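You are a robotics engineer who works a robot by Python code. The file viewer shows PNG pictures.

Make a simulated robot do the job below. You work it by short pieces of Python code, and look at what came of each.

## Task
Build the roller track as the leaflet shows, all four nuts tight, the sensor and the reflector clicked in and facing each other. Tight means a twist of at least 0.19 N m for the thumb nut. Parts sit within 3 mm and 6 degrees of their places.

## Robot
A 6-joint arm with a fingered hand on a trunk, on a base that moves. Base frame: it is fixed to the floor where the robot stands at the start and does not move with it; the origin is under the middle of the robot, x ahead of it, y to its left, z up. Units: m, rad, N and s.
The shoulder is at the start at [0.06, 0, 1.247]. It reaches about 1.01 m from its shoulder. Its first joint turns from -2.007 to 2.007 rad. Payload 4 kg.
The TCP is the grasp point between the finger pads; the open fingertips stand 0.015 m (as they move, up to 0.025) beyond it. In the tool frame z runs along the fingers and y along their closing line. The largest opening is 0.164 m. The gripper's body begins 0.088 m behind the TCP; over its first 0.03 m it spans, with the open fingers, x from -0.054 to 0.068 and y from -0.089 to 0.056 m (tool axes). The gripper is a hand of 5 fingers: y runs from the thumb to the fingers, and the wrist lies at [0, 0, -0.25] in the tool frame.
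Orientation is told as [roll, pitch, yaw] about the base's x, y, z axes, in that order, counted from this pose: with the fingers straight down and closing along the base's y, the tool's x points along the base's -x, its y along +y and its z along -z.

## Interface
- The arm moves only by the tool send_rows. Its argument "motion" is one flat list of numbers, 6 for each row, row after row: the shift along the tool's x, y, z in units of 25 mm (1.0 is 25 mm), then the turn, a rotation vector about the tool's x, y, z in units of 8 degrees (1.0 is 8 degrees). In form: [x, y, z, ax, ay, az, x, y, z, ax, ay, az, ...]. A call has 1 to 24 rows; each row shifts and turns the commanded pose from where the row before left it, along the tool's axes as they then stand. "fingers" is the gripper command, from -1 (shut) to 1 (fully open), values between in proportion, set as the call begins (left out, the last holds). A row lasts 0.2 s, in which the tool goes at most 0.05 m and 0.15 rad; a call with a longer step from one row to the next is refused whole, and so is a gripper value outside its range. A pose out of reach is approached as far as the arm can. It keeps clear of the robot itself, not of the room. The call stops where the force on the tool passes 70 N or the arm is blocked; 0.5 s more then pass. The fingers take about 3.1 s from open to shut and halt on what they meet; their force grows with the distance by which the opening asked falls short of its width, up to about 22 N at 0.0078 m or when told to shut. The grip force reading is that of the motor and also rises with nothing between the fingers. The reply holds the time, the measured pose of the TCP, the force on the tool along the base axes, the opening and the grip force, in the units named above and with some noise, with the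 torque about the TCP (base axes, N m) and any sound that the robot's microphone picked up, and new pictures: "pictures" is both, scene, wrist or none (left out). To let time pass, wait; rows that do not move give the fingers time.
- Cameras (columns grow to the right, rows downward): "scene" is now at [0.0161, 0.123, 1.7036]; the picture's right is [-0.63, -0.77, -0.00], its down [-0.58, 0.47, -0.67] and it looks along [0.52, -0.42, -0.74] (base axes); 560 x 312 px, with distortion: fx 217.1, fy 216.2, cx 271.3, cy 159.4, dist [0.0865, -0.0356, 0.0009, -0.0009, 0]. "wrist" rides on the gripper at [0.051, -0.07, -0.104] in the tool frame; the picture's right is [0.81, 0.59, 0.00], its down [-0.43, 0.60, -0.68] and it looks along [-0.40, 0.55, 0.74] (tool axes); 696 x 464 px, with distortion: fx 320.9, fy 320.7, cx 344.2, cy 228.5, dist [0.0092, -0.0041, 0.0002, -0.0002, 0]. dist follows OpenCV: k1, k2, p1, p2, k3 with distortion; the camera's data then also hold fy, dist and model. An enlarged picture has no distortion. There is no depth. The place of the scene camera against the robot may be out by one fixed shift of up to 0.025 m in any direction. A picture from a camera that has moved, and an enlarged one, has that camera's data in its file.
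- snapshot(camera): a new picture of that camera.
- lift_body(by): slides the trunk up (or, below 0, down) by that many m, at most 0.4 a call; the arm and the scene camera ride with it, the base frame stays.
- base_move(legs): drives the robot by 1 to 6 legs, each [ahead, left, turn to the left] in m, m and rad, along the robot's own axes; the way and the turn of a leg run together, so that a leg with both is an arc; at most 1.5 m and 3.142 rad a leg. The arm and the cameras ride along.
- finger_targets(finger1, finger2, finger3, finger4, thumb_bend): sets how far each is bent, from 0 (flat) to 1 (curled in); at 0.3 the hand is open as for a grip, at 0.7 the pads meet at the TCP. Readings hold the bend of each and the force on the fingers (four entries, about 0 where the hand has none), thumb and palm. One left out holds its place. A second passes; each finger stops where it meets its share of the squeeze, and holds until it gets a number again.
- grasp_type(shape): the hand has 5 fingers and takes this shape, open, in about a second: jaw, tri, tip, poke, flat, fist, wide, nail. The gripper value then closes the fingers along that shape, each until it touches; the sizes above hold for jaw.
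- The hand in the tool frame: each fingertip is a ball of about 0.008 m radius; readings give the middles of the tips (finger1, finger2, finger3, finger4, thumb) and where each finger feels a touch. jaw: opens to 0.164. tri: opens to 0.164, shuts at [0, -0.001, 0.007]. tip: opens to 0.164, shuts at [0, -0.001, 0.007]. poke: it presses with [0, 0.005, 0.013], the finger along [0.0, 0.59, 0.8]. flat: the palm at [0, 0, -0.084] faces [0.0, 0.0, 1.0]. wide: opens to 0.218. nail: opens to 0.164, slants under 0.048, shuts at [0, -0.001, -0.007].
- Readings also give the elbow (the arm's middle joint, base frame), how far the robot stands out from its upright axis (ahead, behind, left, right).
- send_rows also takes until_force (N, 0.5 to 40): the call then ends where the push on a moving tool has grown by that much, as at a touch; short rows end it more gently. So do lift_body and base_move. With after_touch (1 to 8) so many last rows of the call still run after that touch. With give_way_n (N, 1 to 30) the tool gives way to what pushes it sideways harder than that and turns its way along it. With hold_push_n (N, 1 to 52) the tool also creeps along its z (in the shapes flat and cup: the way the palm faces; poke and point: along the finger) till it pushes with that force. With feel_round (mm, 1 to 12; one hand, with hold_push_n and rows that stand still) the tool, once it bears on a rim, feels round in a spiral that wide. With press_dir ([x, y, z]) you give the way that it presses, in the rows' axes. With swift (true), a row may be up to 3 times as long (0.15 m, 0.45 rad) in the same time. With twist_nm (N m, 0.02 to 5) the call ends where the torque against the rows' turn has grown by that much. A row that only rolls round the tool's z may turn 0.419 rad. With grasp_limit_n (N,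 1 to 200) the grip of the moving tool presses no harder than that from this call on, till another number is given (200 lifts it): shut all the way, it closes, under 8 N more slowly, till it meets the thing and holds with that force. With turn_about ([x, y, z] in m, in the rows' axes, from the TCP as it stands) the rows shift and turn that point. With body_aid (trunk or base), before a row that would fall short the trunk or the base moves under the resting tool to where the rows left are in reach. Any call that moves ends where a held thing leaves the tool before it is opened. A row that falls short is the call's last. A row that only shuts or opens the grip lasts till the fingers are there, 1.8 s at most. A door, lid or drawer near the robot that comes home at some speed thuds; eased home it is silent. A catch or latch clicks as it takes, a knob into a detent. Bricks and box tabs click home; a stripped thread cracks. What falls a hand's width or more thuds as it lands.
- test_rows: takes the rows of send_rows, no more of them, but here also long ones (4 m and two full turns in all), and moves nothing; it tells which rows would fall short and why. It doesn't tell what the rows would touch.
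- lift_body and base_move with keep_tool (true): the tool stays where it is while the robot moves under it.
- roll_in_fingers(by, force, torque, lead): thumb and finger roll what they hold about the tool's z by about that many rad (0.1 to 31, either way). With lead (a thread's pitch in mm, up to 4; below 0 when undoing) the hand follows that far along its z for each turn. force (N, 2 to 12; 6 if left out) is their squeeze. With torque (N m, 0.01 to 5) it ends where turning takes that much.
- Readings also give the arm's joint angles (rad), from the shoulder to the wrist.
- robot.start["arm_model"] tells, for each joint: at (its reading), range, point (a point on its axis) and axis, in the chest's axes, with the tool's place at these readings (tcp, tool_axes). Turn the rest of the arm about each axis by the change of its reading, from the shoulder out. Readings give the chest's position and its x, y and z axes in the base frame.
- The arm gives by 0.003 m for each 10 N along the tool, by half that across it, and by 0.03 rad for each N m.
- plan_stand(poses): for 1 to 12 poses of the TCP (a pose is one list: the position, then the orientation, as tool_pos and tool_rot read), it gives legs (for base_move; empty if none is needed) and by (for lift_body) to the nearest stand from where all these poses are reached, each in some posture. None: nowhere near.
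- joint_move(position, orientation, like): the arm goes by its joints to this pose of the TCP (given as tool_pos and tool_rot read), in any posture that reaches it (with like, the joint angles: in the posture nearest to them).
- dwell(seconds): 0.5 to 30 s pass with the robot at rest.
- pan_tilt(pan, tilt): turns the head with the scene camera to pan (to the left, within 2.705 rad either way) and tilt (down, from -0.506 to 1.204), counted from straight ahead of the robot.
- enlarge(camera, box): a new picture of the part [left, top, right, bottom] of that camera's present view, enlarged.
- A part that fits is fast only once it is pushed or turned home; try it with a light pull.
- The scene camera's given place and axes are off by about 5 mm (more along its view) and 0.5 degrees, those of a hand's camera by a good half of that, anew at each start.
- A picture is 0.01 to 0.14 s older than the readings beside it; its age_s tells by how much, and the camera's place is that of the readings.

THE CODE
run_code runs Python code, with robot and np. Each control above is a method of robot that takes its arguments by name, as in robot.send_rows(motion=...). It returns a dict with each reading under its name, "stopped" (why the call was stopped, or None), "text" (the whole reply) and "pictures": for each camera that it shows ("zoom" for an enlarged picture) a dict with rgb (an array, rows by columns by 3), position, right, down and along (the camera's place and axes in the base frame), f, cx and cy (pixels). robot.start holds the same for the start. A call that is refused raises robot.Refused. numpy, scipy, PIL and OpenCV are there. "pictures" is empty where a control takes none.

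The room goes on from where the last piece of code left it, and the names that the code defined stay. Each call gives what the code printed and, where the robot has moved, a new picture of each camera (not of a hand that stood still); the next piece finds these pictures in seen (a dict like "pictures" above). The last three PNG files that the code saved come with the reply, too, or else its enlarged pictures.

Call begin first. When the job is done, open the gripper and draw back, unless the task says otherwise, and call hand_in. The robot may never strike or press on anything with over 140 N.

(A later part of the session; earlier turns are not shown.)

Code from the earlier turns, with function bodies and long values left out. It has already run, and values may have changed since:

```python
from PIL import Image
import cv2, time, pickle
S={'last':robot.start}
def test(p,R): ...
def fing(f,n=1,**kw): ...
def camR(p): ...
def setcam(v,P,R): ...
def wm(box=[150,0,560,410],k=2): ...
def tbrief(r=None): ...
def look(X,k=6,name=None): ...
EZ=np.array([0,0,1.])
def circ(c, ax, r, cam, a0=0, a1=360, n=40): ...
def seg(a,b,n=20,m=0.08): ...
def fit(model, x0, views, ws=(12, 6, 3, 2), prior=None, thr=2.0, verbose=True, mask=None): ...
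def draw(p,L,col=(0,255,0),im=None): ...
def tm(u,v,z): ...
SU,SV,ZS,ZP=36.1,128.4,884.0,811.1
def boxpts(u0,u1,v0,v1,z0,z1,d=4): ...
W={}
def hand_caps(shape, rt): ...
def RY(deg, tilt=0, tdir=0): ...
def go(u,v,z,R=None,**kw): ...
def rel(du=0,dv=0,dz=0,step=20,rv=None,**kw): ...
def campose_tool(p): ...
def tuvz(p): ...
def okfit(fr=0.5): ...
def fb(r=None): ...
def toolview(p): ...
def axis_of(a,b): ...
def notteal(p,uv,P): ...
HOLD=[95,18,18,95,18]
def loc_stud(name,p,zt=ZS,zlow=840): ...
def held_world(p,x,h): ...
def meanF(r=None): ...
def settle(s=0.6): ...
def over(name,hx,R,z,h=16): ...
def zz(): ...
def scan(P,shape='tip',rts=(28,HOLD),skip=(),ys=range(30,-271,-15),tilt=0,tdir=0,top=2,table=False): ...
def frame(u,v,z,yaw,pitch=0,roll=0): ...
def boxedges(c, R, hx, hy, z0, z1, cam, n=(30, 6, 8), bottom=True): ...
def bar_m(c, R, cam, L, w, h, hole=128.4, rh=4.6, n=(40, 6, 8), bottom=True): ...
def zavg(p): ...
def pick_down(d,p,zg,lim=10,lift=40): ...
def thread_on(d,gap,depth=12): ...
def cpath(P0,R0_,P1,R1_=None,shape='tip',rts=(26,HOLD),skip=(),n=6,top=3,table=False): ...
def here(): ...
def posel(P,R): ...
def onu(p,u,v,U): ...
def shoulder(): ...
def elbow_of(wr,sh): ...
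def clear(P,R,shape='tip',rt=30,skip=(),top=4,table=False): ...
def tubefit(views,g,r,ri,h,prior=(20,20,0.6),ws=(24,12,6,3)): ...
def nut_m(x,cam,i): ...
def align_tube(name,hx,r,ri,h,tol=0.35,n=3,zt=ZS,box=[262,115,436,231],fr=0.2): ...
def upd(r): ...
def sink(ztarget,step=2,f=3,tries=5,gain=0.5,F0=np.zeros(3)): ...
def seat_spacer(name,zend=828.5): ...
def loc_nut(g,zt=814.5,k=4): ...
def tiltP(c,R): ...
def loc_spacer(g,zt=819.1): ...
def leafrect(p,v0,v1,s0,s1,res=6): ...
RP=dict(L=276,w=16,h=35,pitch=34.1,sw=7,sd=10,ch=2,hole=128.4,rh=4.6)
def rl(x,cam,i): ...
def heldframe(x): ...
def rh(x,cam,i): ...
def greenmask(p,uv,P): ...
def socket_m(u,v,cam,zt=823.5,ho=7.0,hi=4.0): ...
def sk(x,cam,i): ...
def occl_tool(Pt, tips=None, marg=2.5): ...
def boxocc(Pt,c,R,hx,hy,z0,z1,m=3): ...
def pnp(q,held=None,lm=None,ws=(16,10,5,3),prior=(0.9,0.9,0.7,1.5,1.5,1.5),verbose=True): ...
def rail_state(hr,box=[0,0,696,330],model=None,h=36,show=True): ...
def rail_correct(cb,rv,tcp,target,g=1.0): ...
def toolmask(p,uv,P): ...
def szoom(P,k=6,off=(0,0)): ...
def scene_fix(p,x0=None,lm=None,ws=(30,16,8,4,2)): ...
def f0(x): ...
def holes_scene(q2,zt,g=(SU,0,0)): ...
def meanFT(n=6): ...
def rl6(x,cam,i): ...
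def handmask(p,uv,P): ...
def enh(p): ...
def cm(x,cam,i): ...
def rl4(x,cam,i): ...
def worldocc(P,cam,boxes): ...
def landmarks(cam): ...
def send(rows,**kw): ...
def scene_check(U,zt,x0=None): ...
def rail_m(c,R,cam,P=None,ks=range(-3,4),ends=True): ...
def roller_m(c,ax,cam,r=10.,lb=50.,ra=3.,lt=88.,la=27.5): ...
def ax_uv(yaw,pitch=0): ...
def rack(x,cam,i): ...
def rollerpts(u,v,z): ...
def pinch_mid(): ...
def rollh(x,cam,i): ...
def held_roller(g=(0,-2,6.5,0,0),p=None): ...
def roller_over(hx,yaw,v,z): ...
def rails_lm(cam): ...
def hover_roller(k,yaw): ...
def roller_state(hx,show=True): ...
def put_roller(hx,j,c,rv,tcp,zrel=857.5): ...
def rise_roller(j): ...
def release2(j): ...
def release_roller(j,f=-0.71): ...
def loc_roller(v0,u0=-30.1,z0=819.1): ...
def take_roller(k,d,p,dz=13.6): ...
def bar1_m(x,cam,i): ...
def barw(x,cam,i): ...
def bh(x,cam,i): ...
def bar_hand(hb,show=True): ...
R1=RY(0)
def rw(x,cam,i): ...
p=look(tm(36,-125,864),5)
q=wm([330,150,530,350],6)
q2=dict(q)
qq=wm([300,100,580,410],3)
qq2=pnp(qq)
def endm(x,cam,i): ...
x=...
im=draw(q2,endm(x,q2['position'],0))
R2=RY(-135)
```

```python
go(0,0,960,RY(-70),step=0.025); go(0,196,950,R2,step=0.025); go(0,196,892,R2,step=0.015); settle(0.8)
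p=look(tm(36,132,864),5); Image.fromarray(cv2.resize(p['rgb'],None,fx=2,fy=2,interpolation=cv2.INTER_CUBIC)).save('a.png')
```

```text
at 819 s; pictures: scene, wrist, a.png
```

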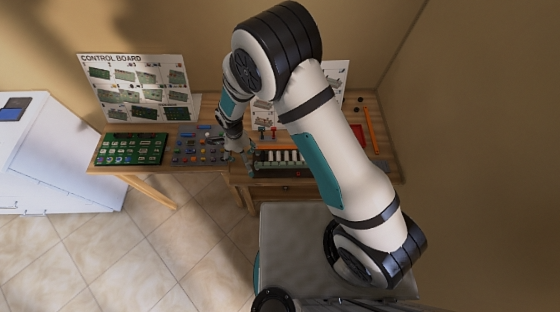

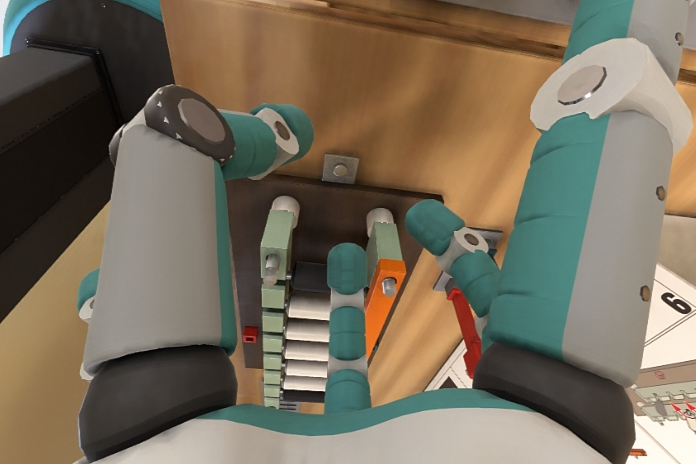

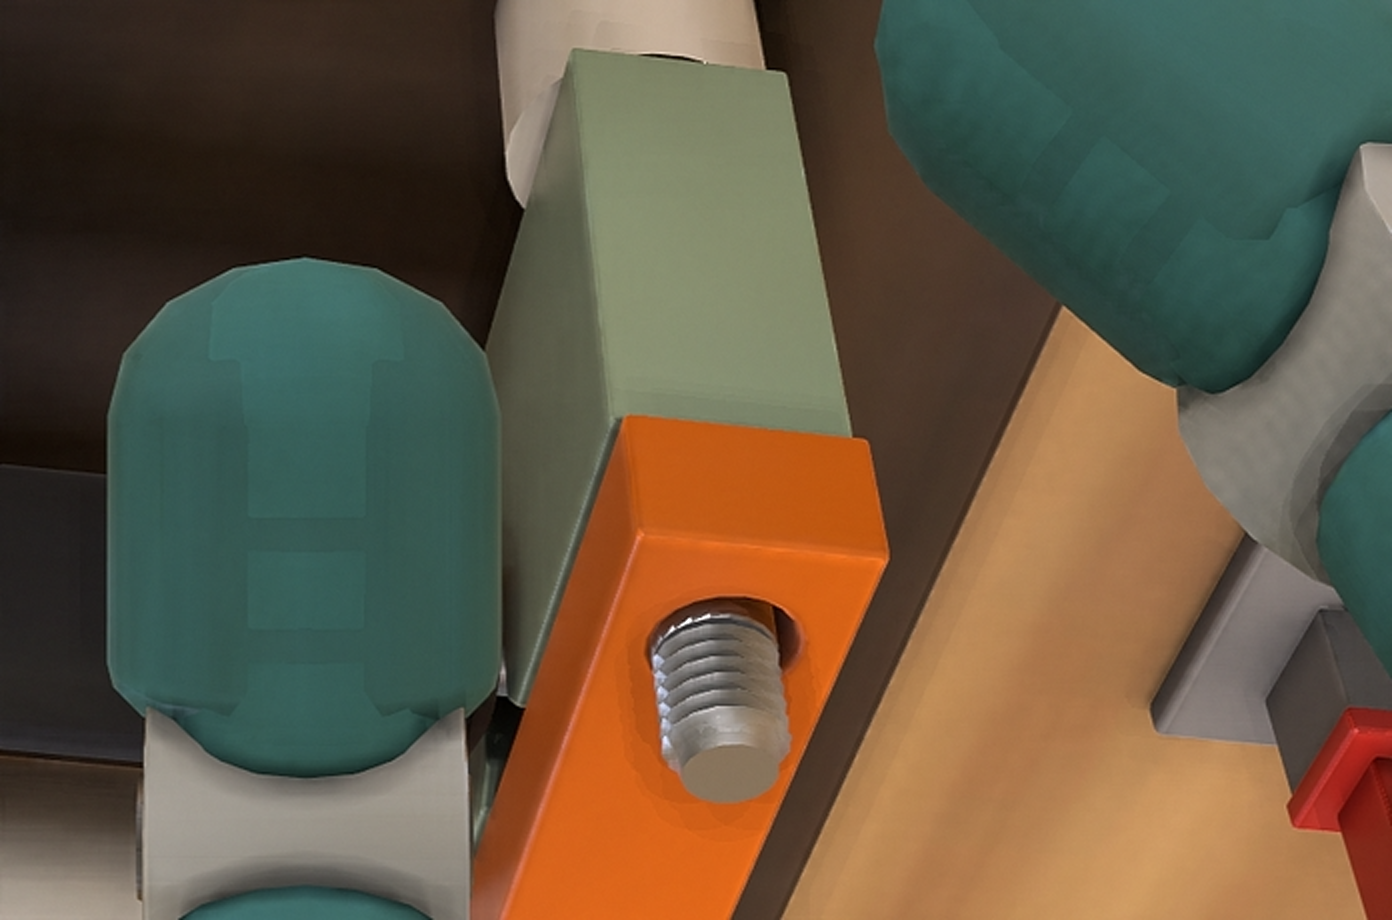

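```python
qq=wm([220,130,520,410],3); qq2=pnp(qq)
q=wm([330,170,460,370],6); q2=dict(q)
setcam(q2,qq2['position']+(q['position']-qq['position']),camR(qq2)@camR(qq).T@camR(q))
def endL(x,cam,i):
    ur,vr,zr,zb0,ub,vb,zb,h,zs=x
    f=lambda u,v,z: tm(u,v,z)
    L=[seg(f(ur-8,vr,zb0),f(ur+8,vr,zb0),20,0.1),seg(f(ur-8,vr,zb0),f(ur-8,vr,zr),20,0.1),seg(f(ur+8,vr,zb0),f(ur+8,vr,zr),20,0.1),seg(f(ur-8,vr,zb0),f(ur-8,vr-30,zb0),10,0.1)]
    L+=[seg(f(ub-8,vb,zb),f(ub+8,vb,zb),20,0.1),seg(f(ub-8,vb,zb-h),f(ub+8,vb,zb-h),20,0.1),seg(f(ub+8,vb,zb-h),f(ub+8,vb,zb),10,0.1),seg(f(ub+8,vb,zb),f(ub+8,vb-100,zb),40,0.02),seg(f(ub-8,vb,zb),f(ub-8,vb-50,zb),40,0.02),seg(f(ub-8,vb,zb-h),f(ub-8,vb-30,zb-h),30,0.02)]
    L+=[circ(f(SU,SV,zs),EZ,0.003,cam,n=24)]
    return L
x=fit(endL,[36.1,138.5,864.4,827.3,36.5,139,874.5,9.3,884],[q2],ws=(10,6,4,2),prior=[0.7,0.5,2,1,0.5,0.4,2,1,1],thr=1.2)
im=draw(q2,endL(x,q2['position'],0)); print(im.shape); Image.fromarray(im).save('a.png')
def rw(x,cam,i):
    c,R=frame(x[0],x[1],x[2],1570.8); P=dict(RP); P['h']=x[3]; return rail_m(c,R,cam,P)
xr=fit(rw,[-SU,0,864,37],[qq2],ws=(8,4,2),prior=(0.6,0.5,2,2),mask=notteal,thr=1.2)
Image.fromarray(draw(qq2,rw(xr,qq2['position'],0))).save('b.png')
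```

```text
fit [-0.33 -0.29 -0.49  0.05 -0.83  0.74] sd [0.17 0.2  0.25 0.98 1.06 0.89] inl 177 / 196 med 0.23
fit [ 35.77 138.33 864.4  827.08  36.66 138.83 874.6    9.64 884.07] sd [0.14 0.37 2.   0.47 0.12 0.35 0.31 0.1  0.07] inl 207 / 254 med 0.34
(1200, 780, 3)
fit [-36.63  -0.19 864.85  36.64] sd [0.07 0.42 0.4  1.23] inl 259 / 347 med 0.32
at 819 s; pictures: a.png, b.png
```

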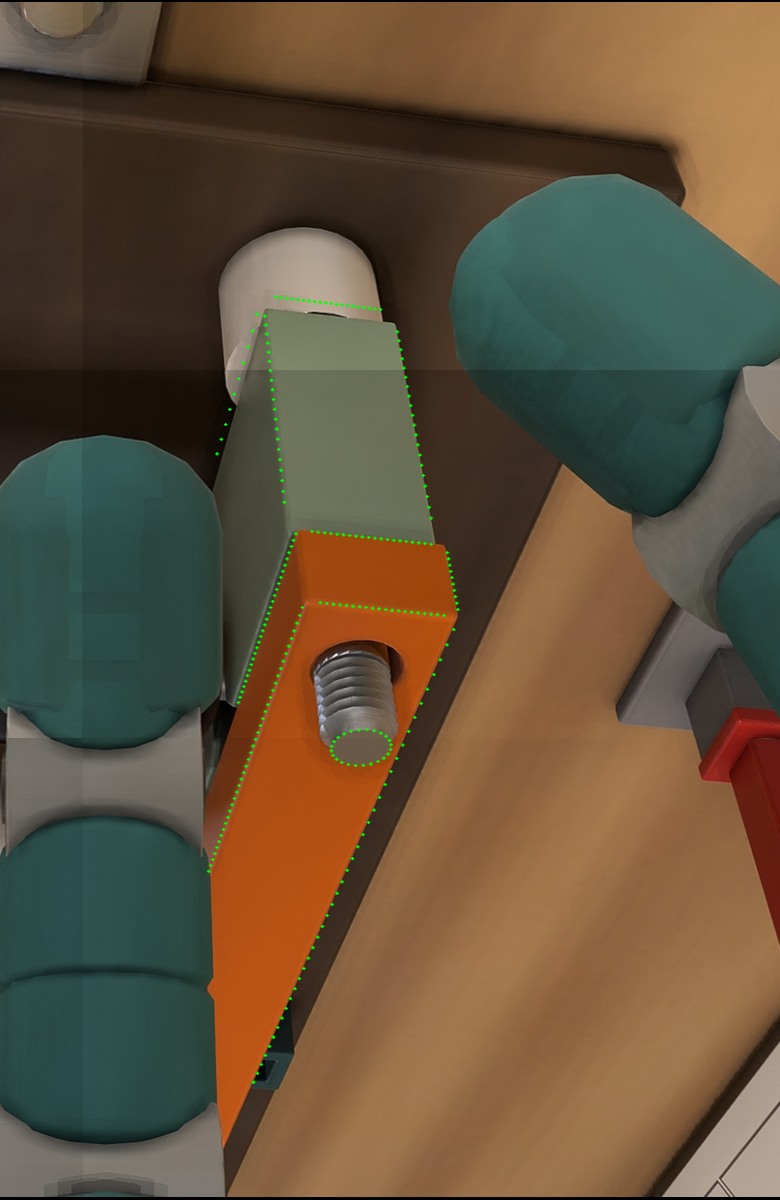

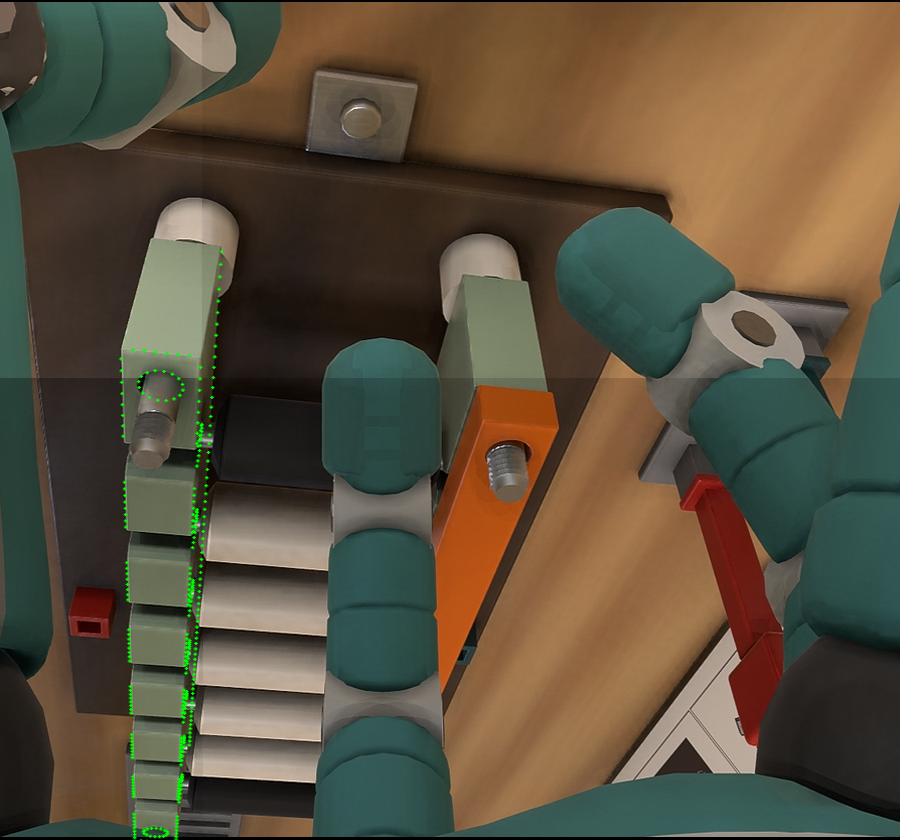

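```python
W['bar1']=boxpts(28,44,-138.5,138.5,865,874.5); S['boxes'].append(((26.1,-140,863),(46.1,140,876)))
go(0,196,955,R2,step=0.02); fing(-0.6)
go(0,0,960,RY(-135),step=0.025); go(40,-200,960,RY(-180),step=0.025); tbrief()
for y in(-180,0):
    print(y,cpath((170,-417,900),RY(y),(170,-417,816),skip=('bar2',),table=False,top=4))
print(test(tm(170,-417,900),RY(-180))); print(test(tm(170,-417,815),RY(-180)))
```

```text
t 826.4 uvz [  38.  -201.1  961.3] rot [0.004, 0.004, 2.971] F [0.4, 0.5, -0.4] T [-0.01, 0.01, 0.0] w 0.0331 g 0.0
-180 [(-0.9, 'tray', 'f5.1'), (0.0, 'nut2', 'f1.2'), (26.0, 'wallR', 'f2.0'), (52.6, 'nut3', 'f1.2')]
0 [(-13.0, 'wallR', 'cam'), (4.5, 'tray', 'f3.1'), (59.3, 'nut2', 'f4.2'), (65.8, 'nut3', 'f4.2')]
every row is in reach
fingertips at the last pose, as now bent (base frame): [[0.702, -0.487, 0.91], [0.595, -0.524, 0.893], [0.567, -0.52, 0.893], [0.479, -0.448, 0.91], [0.588, -0.48, 0.893]]
every row is in reach
fingertips at the last pose, as now bent (base frame): [[0.702, -0.486, 0.825], [0.595, -0.524, 0.808], [0.567, -0.519, 0.808], [0.479, -0.448, 0.825], [0.588, -0.479, 0.808]]
at 826 s; pictures: scene, wrist
```

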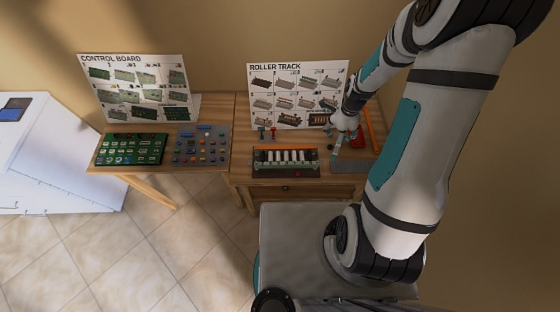

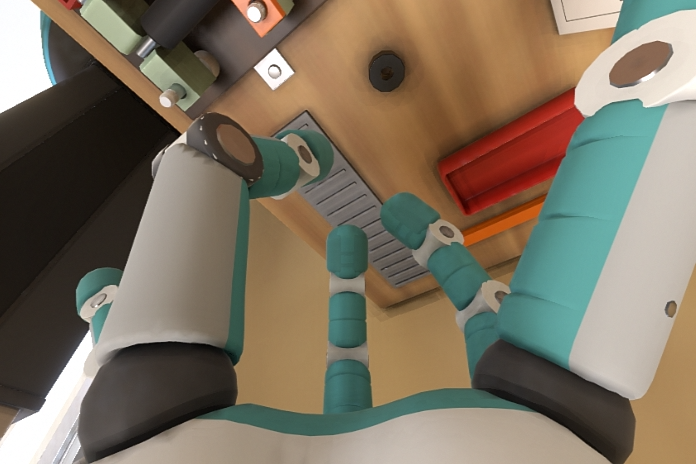

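```python
R=RY(-180)
print(cpath((40,-200,960),R,(100,-390,930),rts=(26,)), cpath((100,-390,930),R,(170,-417,900),rts=(26,)))
go(100,-400,930,R,step=0.025); settle(0.8)
qa=wm([0,0,696,400],3)
xb=fit(barw,[170,-417,812.4,0],[qa],ws=(24,12,6,3,2),prior=(5,5,0.3,20),mask=notteal,thr=1.2)
Image.fromarray(cv2.resize(draw(qa,barw(xb,qa['position'],0)),None,fx=0.7,fy=0.7,interpolation=cv2.INTER_AREA)).save('a.png')
```

```text
[(53.0, 'wallR', 'f2.0'), (59.0, 'leaflet', 'f1.2'), (72.1, 'studBR', 'f5.2')] [(26.0, 'wallR', 'f2.0'), (62.8, 'tray', 'f5.2'), (74.6, 'bar2', 'f2.2')]
fit [ 170.79 -417.5   812.41   -0.1 ] sd [0.41 0.12 0.29 0.99] inl 155 / 328 med 0.3
at 830 s; pictures: scene, wrist, a.png
```

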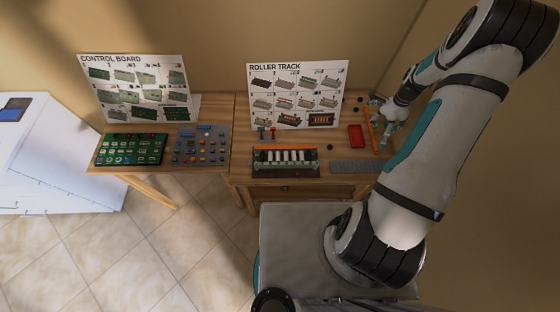

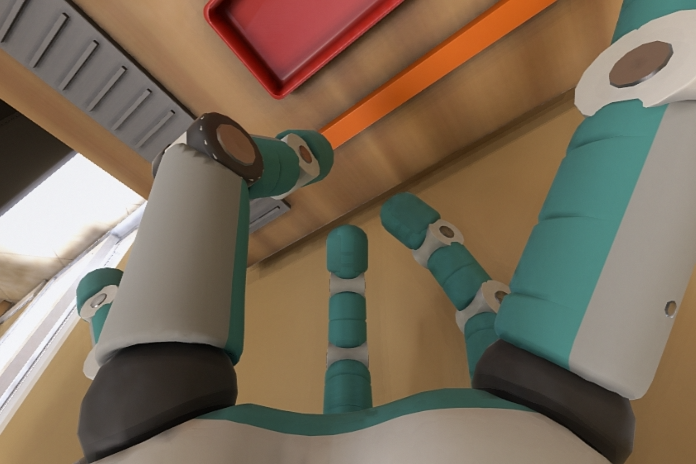

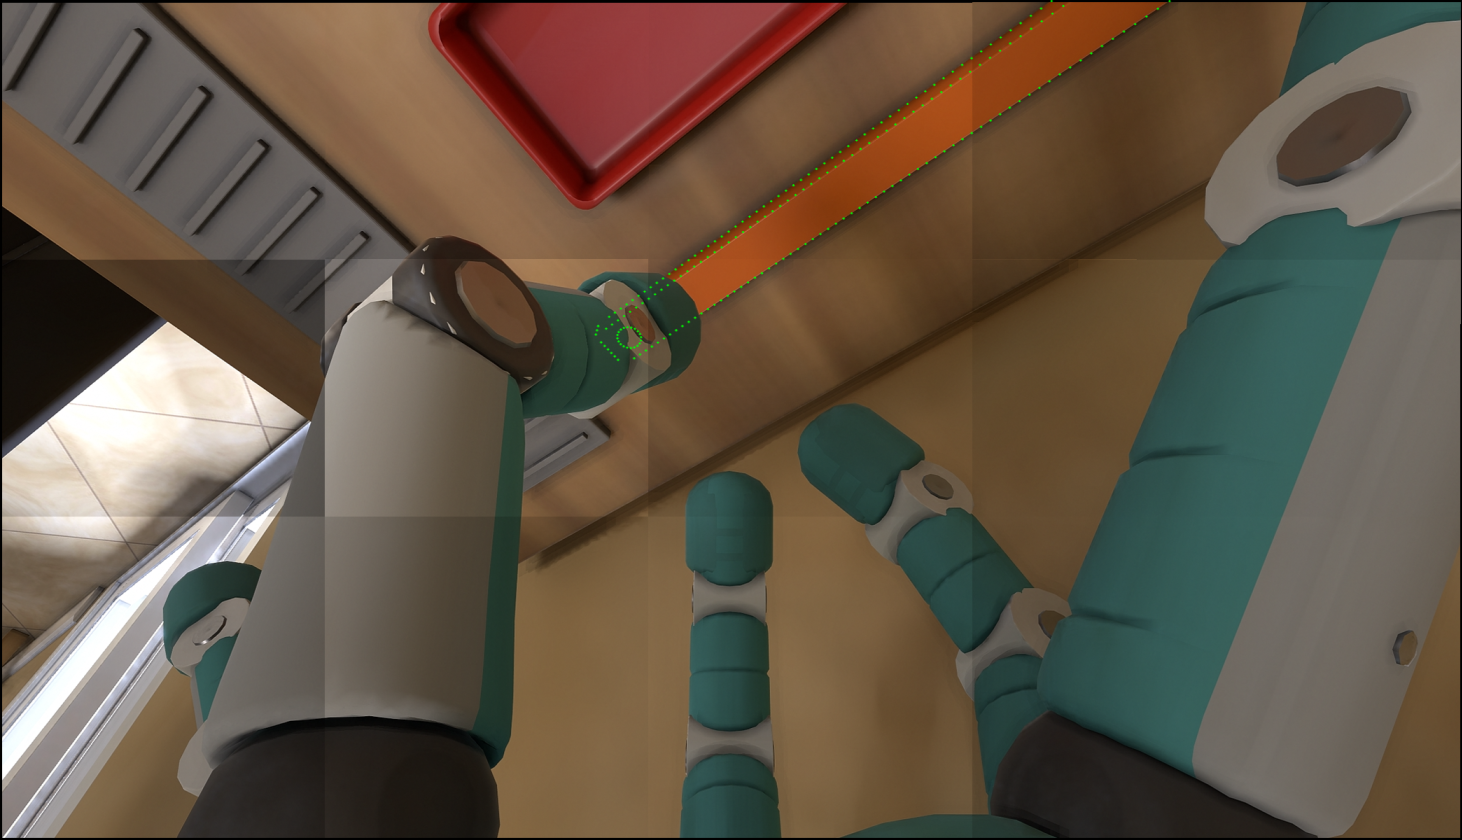

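```python
go(45,-415,880,R,step=0.02); settle(0.8)
qa=wm([200,0,600,300],3)
xb=fit(barw,[170,-417.5,812.4,0],[qa],ws=(16,8,4,2),prior=(5,3,0.3,5),mask=notteal,thr=1.2); print(tuvz(qa))
Image.fromarray(draw(qa,barw(xb,qa['position'],0))).save('a.png')
```

```text
fit [ 171.77 -416.4   812.42    0.79] sd [0.17 0.15 0.28 1.12] inl 102 / 328 med 0.19
[  44.2319 -414.6672  880.4067]
at 832 s; pictures: scene, wrist, a.png
```

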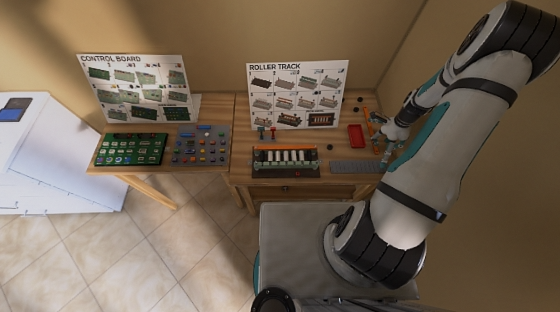

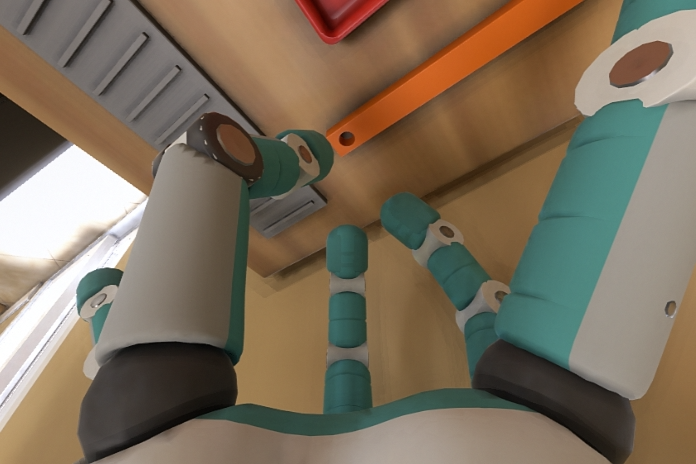

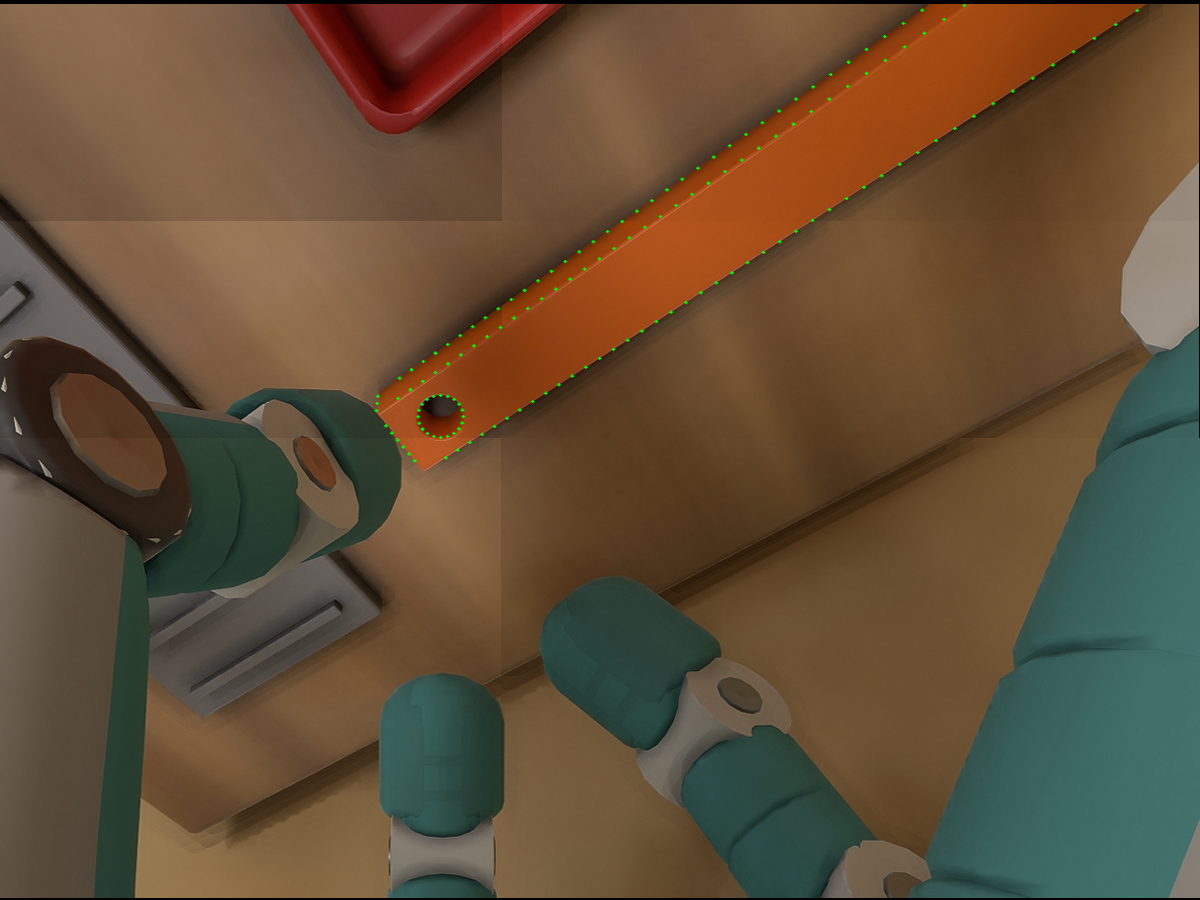

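```python
fing(-0.68); fb()
go(171.8,-418.5,880,R,step=0.02); go(171.8,-418.5,842,R,step=0.01); settle(0.8); tbrief()
q=wm([0,0,696,400],3); print(tuvz(q))
xb2=fit(barw,xb,[q],ws=(10,6,3,2),prior=(0.01,2,0.3,5),mask=notteal,thr=1.2)
def tr(x,cam,i): return [seg(tm(80,x[0],x[1]),tm(180,x[0],x[1]),30)]
im=draw(q,barw(xb2,q['position'],0)); im=draw(q,tr([-373,824],0,0),(255,255,0),im)
Image.fromarray(cv2.resize(im,None,fx=0.7,fy=0.7,interpolation=cv2.INTER_AREA)).save('a.png')
print(cpath((171.8,-418.5,842),R,(171.8,-418.5,815.5),skip=('bar2',),rts=(21,),top=4))
```

```text
w 0.0276 g 0.0 ff [0.0, 0.0, 0.0, 0.0, 0.0, 0.0] tips [[110.0, -35.2, -7.5], [10.8, 15.2, 5.9], [-9.9, 15.4, 4.8], [-111.2, -35.7, -8.9], [0.0, -17.9, 4.6]]
t 837.1 uvz [ 172.4 -418.   841.2] rot [0.0, 0.005, 2.966] F [0.3, -0.2, -0.2] T [-0.01, 0.02, -0.01] w 0.0252 g 0.0
[ 171.04   -418.561   842.6536]
fit [ 171.77 -417.41  812.41    0.25] sd [0.01 0.16 0.28 0.85] inl 91 / 328 med 0.29
[(-0.4, 'nut2', 'f1.2'), (1.3, 'tray', 'f4.2'), (26.8, 'wallR', 'f2.0'), (50.4, 'nut3', 'f1.2')]
at 837 s; pictures: scene, wrist, a.png
```

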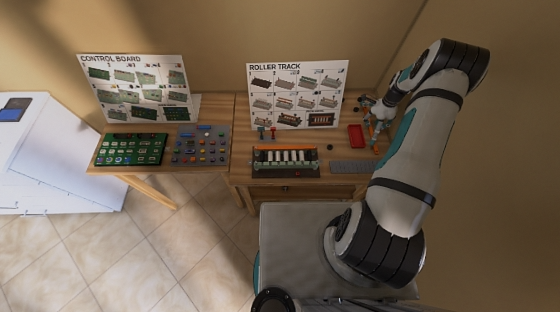

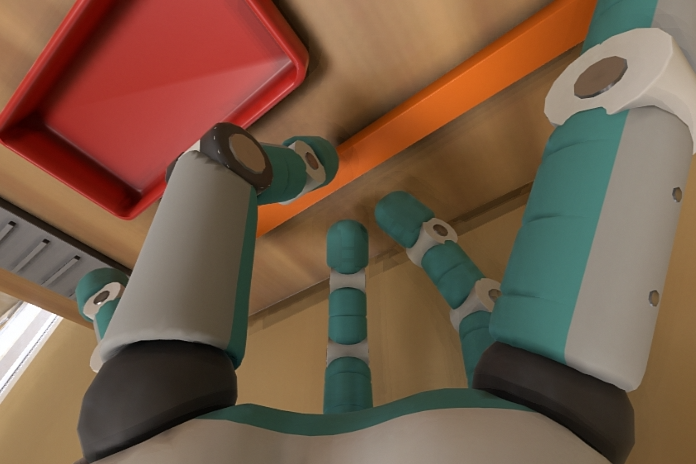

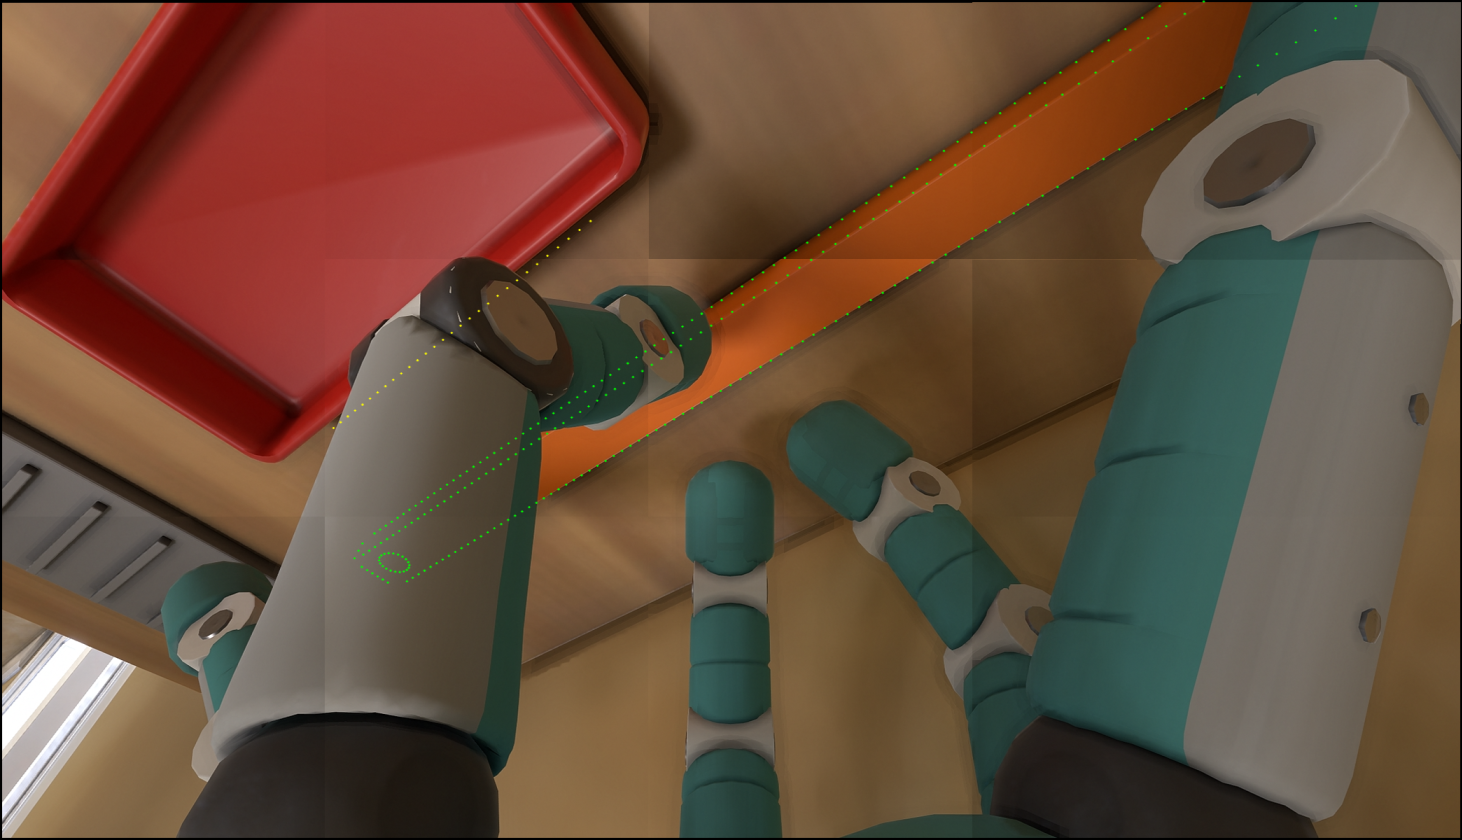

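```python
fing(-0.6); fb()
r=rel(0,-0.8,821-842,step=4,until_force=3); tbrief(); assert not r['stopped']
settle(0.6); q=wm([0,0,696,330],3); print(tuvz(q))
xb2=fit(barw,xb2,[q],ws=(10,6,3,2),prior=(0.01,2,0.3,5),mask=notteal,thr=1.2)
r=rel(0,0,-9,step=1.5,until_force=1.5); tbrief(); fb()
settle(0.6); print(meanF(), zz())
```

```text
w 0.031 g 0.0 ff [0.0, 0.0, 0.0, 0.1, 0.0, 0.0] tips [[111.9, -35.4, -9.7], [14.2, 19.2, 6.7], [-13.5, 20.7, 6.9], [-112.4, -37.2, -11.3], [0.1, -23.9, 7.0]]
t 839.3 uvz [ 172.  -418.7  819.1] rot [0.0, 0.005, 2.966] F [0.7, 0.4, 0.0] T [0.04, 0.0, -0.01] w 0.0313 g 0.0
[ 171.8895 -419.1928  821.3183]
fit [ 171.77 -417.74  812.4     2.18] sd [0.01 0.17 0.27 0.97] inl 91 / 328 med 0.32
  STOP: stopped in row 6: the force on the tool changed by as much a
t 841.5 uvz [ 173.2 -417.8  816. ] rot [0.0, 0.005, 2.966] F [0.5, -0.4, 0.6] T [-0.01, -0.02, 0.01] w 0.0317 g 0.1
w 0.0317 g 0.1 ff [0.0, 0.0, 0.3, 0.0, 0.1, 0.0] tips [[111.9, -35.4, -9.7], [14.2, 19.2, 6.7], [-13.5, 20.7, 6.9], [-112.4, -37.2, -11.3], [0.1, -23.9, 7.0]]
[ 0.0138 -0.3123  0.45  ] 815.9999999999999
at 842 s; pictures: scene, wrist, 1731_zoom.png, 1732_zoom.png, 1733_zoom.png
```

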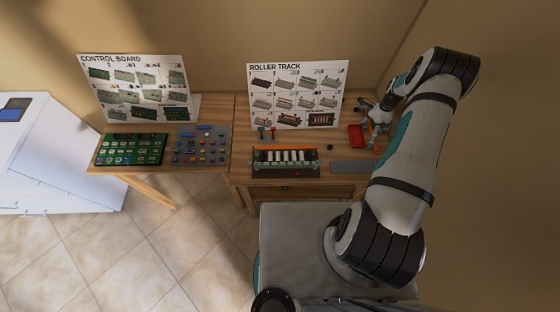

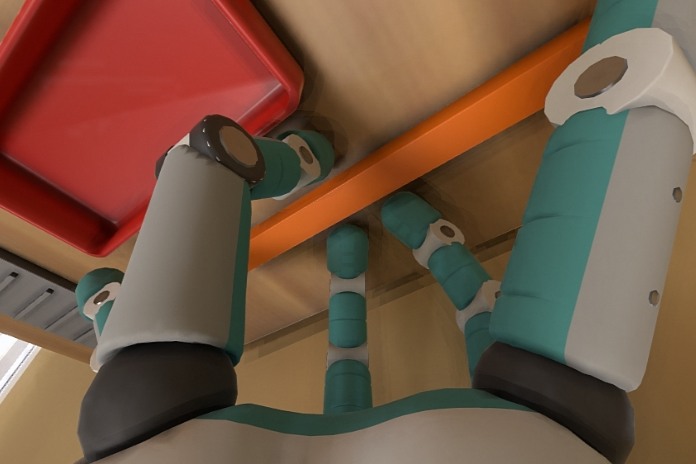

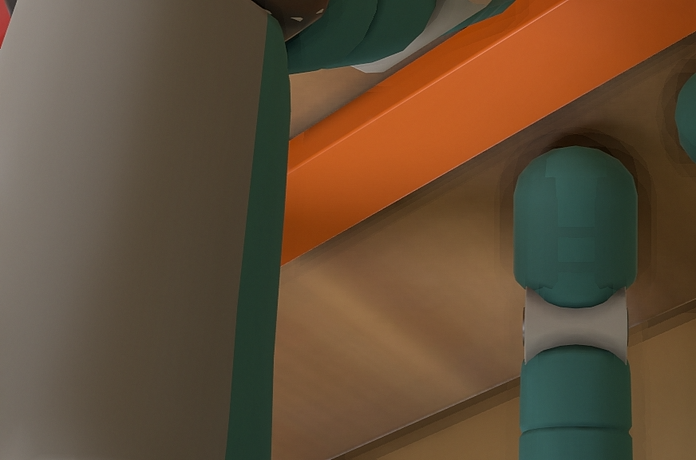

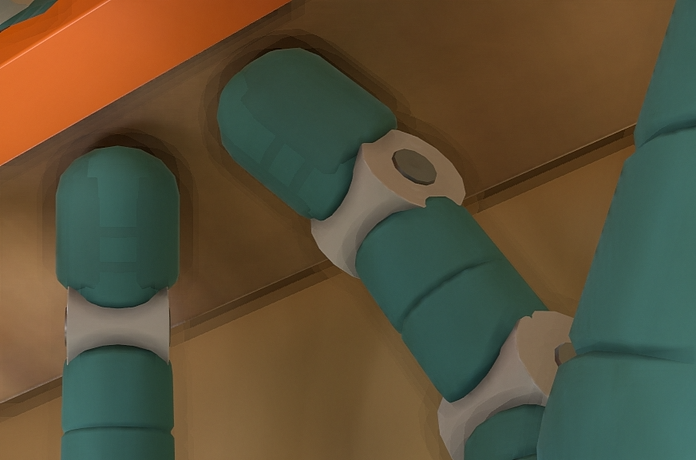

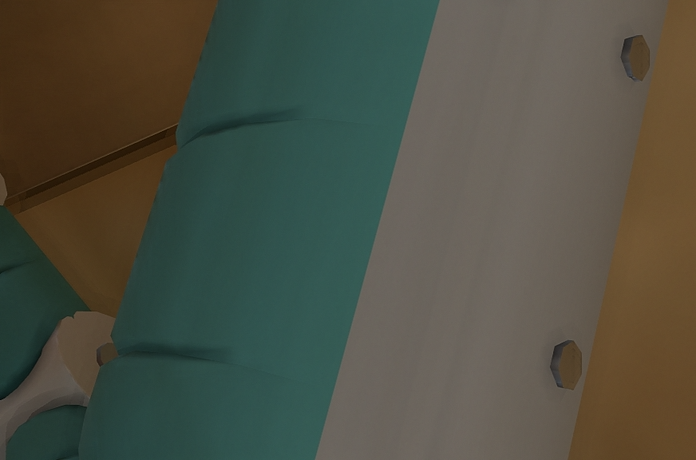

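```python
r=fing(-1,grasp_limit_n=9); r=send([[0]*6]*2); fb(); tbrief(); print(meanF())
settle(0.6); q=wm([0,0,696,330],3); print(tuvz(q))
t,Rq=campose_tool(q); c0=Rq.T@(tm(171.8,-417.6,812.4)-t)*1000; print(c0)
hb=fit(bh,[c0[0],c0[1],c0[2],0,0,0],[toolview(q)],ws=(12,6,3,2),prior=[0.01,3,1,40,20,30],mask=toolmask,thr=1.2)
rel(0,0,15,step=5); fb(); tbrief()
hb,q=bar_hand(hb); fb(); print(meanF())
```

```text
w 0.0136 g 9.0 ff [0.3, 6.3, 4.3, 0.0, 9.5, 0.0] tips [[103.7, -33.6, -1.8], [8.0, 12.4, 6.4], [-8.5, 13.0, 6.6], [-105.1, -33.6, -3.2], [-0.3, -15.5, 6.6]]
t 843.7 uvz [ 173.3 -417.8  816.1] rot [0.0, 0.005, 2.966] F [0.0, -0.5, 0.6] T [-0.02, -0.04, -0.02] w 0.0136 g 9.0
[-0.0534 -0.5676  2.02  ]
[ 172.0752 -418.4534  816.116 ]
[-0.2948 -0.8394  3.7177]
fit [ -0.29  -1.06   3.3   60.72   4.99 -16.87] sd [ 0.01  0.49  0.77 11.14 11.56  8.12] inl 64 / 328 med 0.23
w 0.0137 g 9.0 ff [0.0, 5.5, 4.4, 0.0, 9.9, 0.0] tips [[99.8, -31.8, -0.3], [8.0, 12.4, 6.4], [-8.5, 13.0, 6.6], [-100.4, -32.1, -0.2], [-0.3, -15.5, 6.6]]
t 845.6 uvz [ 171.3 -418.   830.5] rot [-0.002, 0.005, 2.966] F [0.1, 0.0, 0.0] T [0.01, -0.01, -0.02] w 0.0137 g 9.0
fit [ -0.29  -1.8    2.76  61.82   4.44 -30.36] sd [ 0.01  0.43  0.71  8.45 13.13  8.33] inl 75 / 328 med 0.24
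w 0.0137 g 9.0 ff [0.1, 5.8, 4.4, 0.0, 10.3, 0.0] tips [[99.8, -31.8, -0.3], [9.1, 12.0, 6.8], [-8.7, 12.1, 5.9], [-100.4, -32.1, -0.2], [-0.3, -15.5, 6.6]]
[-0.0891  0.0454 -0.67  ]
at 846 s; pictures: scene, wrist, a.png
```

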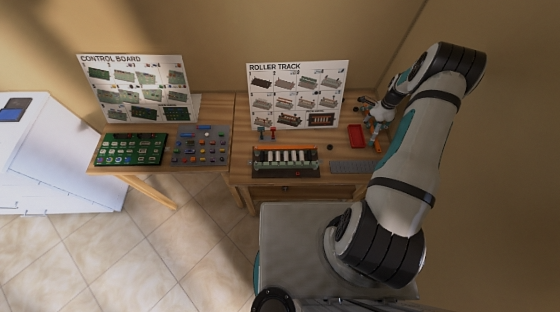

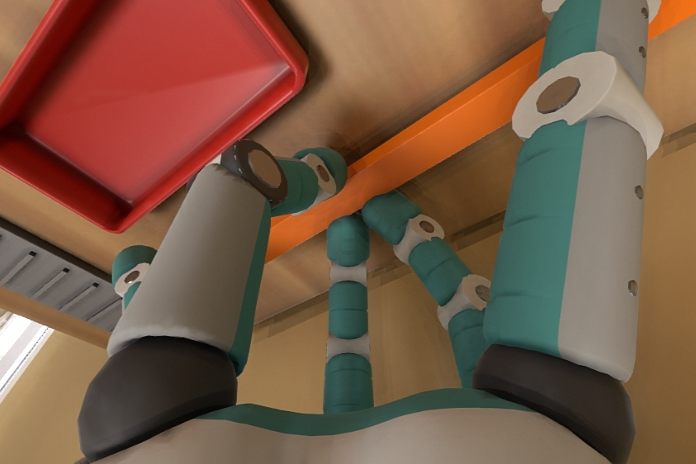

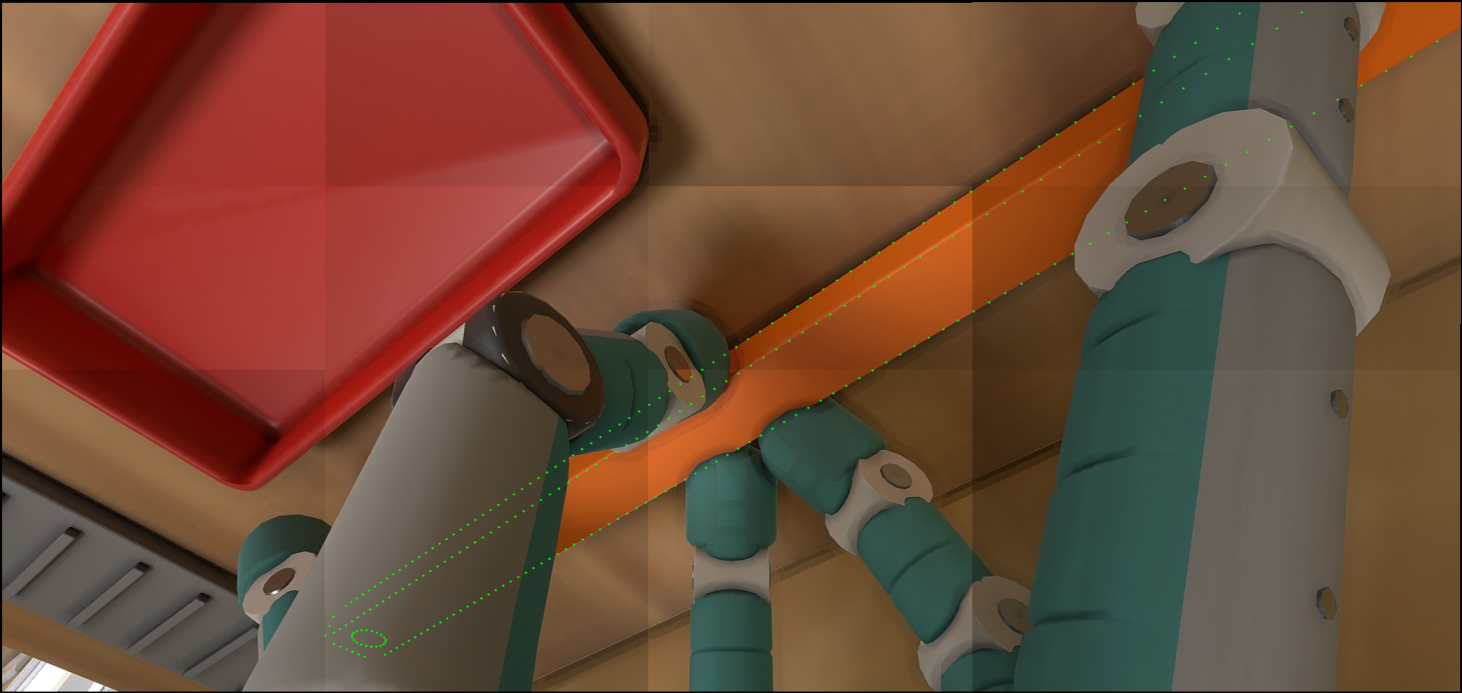

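```python
R9=RY(-90)
print(cpath((171,-418,830),R,(171,-410,930),skip=('bar2',),rts=(HOLD,)))
print(cpath((30,-300,935),R,(0,-250,935),R9,skip=('bar2',),rts=(HOLD,)))
print(cpath((0,-250,935),R9,(-34,0,935),R9,skip=('bar2',),rts=(HOLD,)))
print(cpath((-34,0,935),R9,(-34,0,878),R9,skip=('bar2',),rts=(HOLD,)))
go(171,-416,880,R,step=0.01); go(150,-400,935,R,step=0.015); go(30,-300,935,R,step=0.015); fb()
go(0,-250,935,R9,step=0.015,astep=0.08); go(-34,0,935,R9,step=0.018); go(-34,0,905,R9,step=0.008); tbrief(); fb()
del W['bar2']
hb,cb,rv,tcp=rail_state(hb,model=bh,h=9); print(np.round(rv*1000,1),tcp)
import shutil; shutil.copy('a.png','b.png')
xh,x=scene_check(cb[0],cb[2]+9.3)
```

```text
[(6.6, 'tray', 'f4.2'), (12.0, 'nut2', 'f1.2'), (28.6, 'wallR', 'f2.0')]
[(43.6, 'studFR', 'f1.2'), (53.2, 'studBR', 'f1.2'), (55.0, 'bar1', 'f1.2')]
[(37.9, 'studFR', 'f1.2'), (46.4, 'studBR', 'f2.2'), (51.4, 'bar1', 'f2.2')]
[(-0.0, 'slot0', 'f3.2'), (2.6, 'railF', 'f5.2'), (9.2, 'slot-1', 'f3.2')]
w 0.0145 g 9.2 ff [0.0, 6.0, 5.1, 0.1, 11.1, 0.1] tips [[99.8, -31.8, -0.3], [9.5, 11.9, 7.0], [-8.7, 12.1, 5.9], [-100.4, -32.1, -0.2], [-0.3, -15.5, 6.6]]
t 861.8 uvz [-32.    0.1 905.5] rot [0.005, 0.004, -1.743] F [0.1, 0.3, -0.4] T [0.0, 0.03, 0.0] w 0.0137 g 8.6
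w 0.0137 g 8.6 ff [0.0, 5.5, 5.4, 0.1, 10.8, 0.0] tips [[99.8, -31.8, -0.3], [9.5, 11.9, 7.0], [-8.7, 12.1, 5.9], [-100.4, -32.1, -0.2], [-0.3, -15.5, 6.6]]
fit [ -0.3   -1.89   2.75  49.32  -1.53 -22.37] sd [ 2.    0.39  0.63 13.3  10.72  7.2 ] inl 65 / 328 med 0.36
fit [ 0.11 -0.81 -0.19 -0.11 -0.54 -1.34] sd [0.31 0.42 0.59 1.39 1.38 1.03] inl 49 / 63 med 0.3
 bottom centre [-34.92   0.06 893.09] L hole [-37.81 128.53 893.61] R hole [ -32.03 -128.4   892.58] up [ 44.2  -3.  999. ]
[ -3.5 -44.1 -22.6] [-32.6516   0.3174 904.8503]
fit [ -8.11   3.43  -7.28   5.44  -3.88 -10.22] sd [4.6  3.64 2.61 3.44 5.37 2.23] inl 235 / 268 med 0.16
fit [-33.08  -0.05   2.78] sd [0.47 0.42 3.61] inl 37 / 48 med 0.29
 scene: L hole u -33.44 R hole u -32.73 v -0.05
at 863 s; pictures: scene, wrist, b.png, a.png
```

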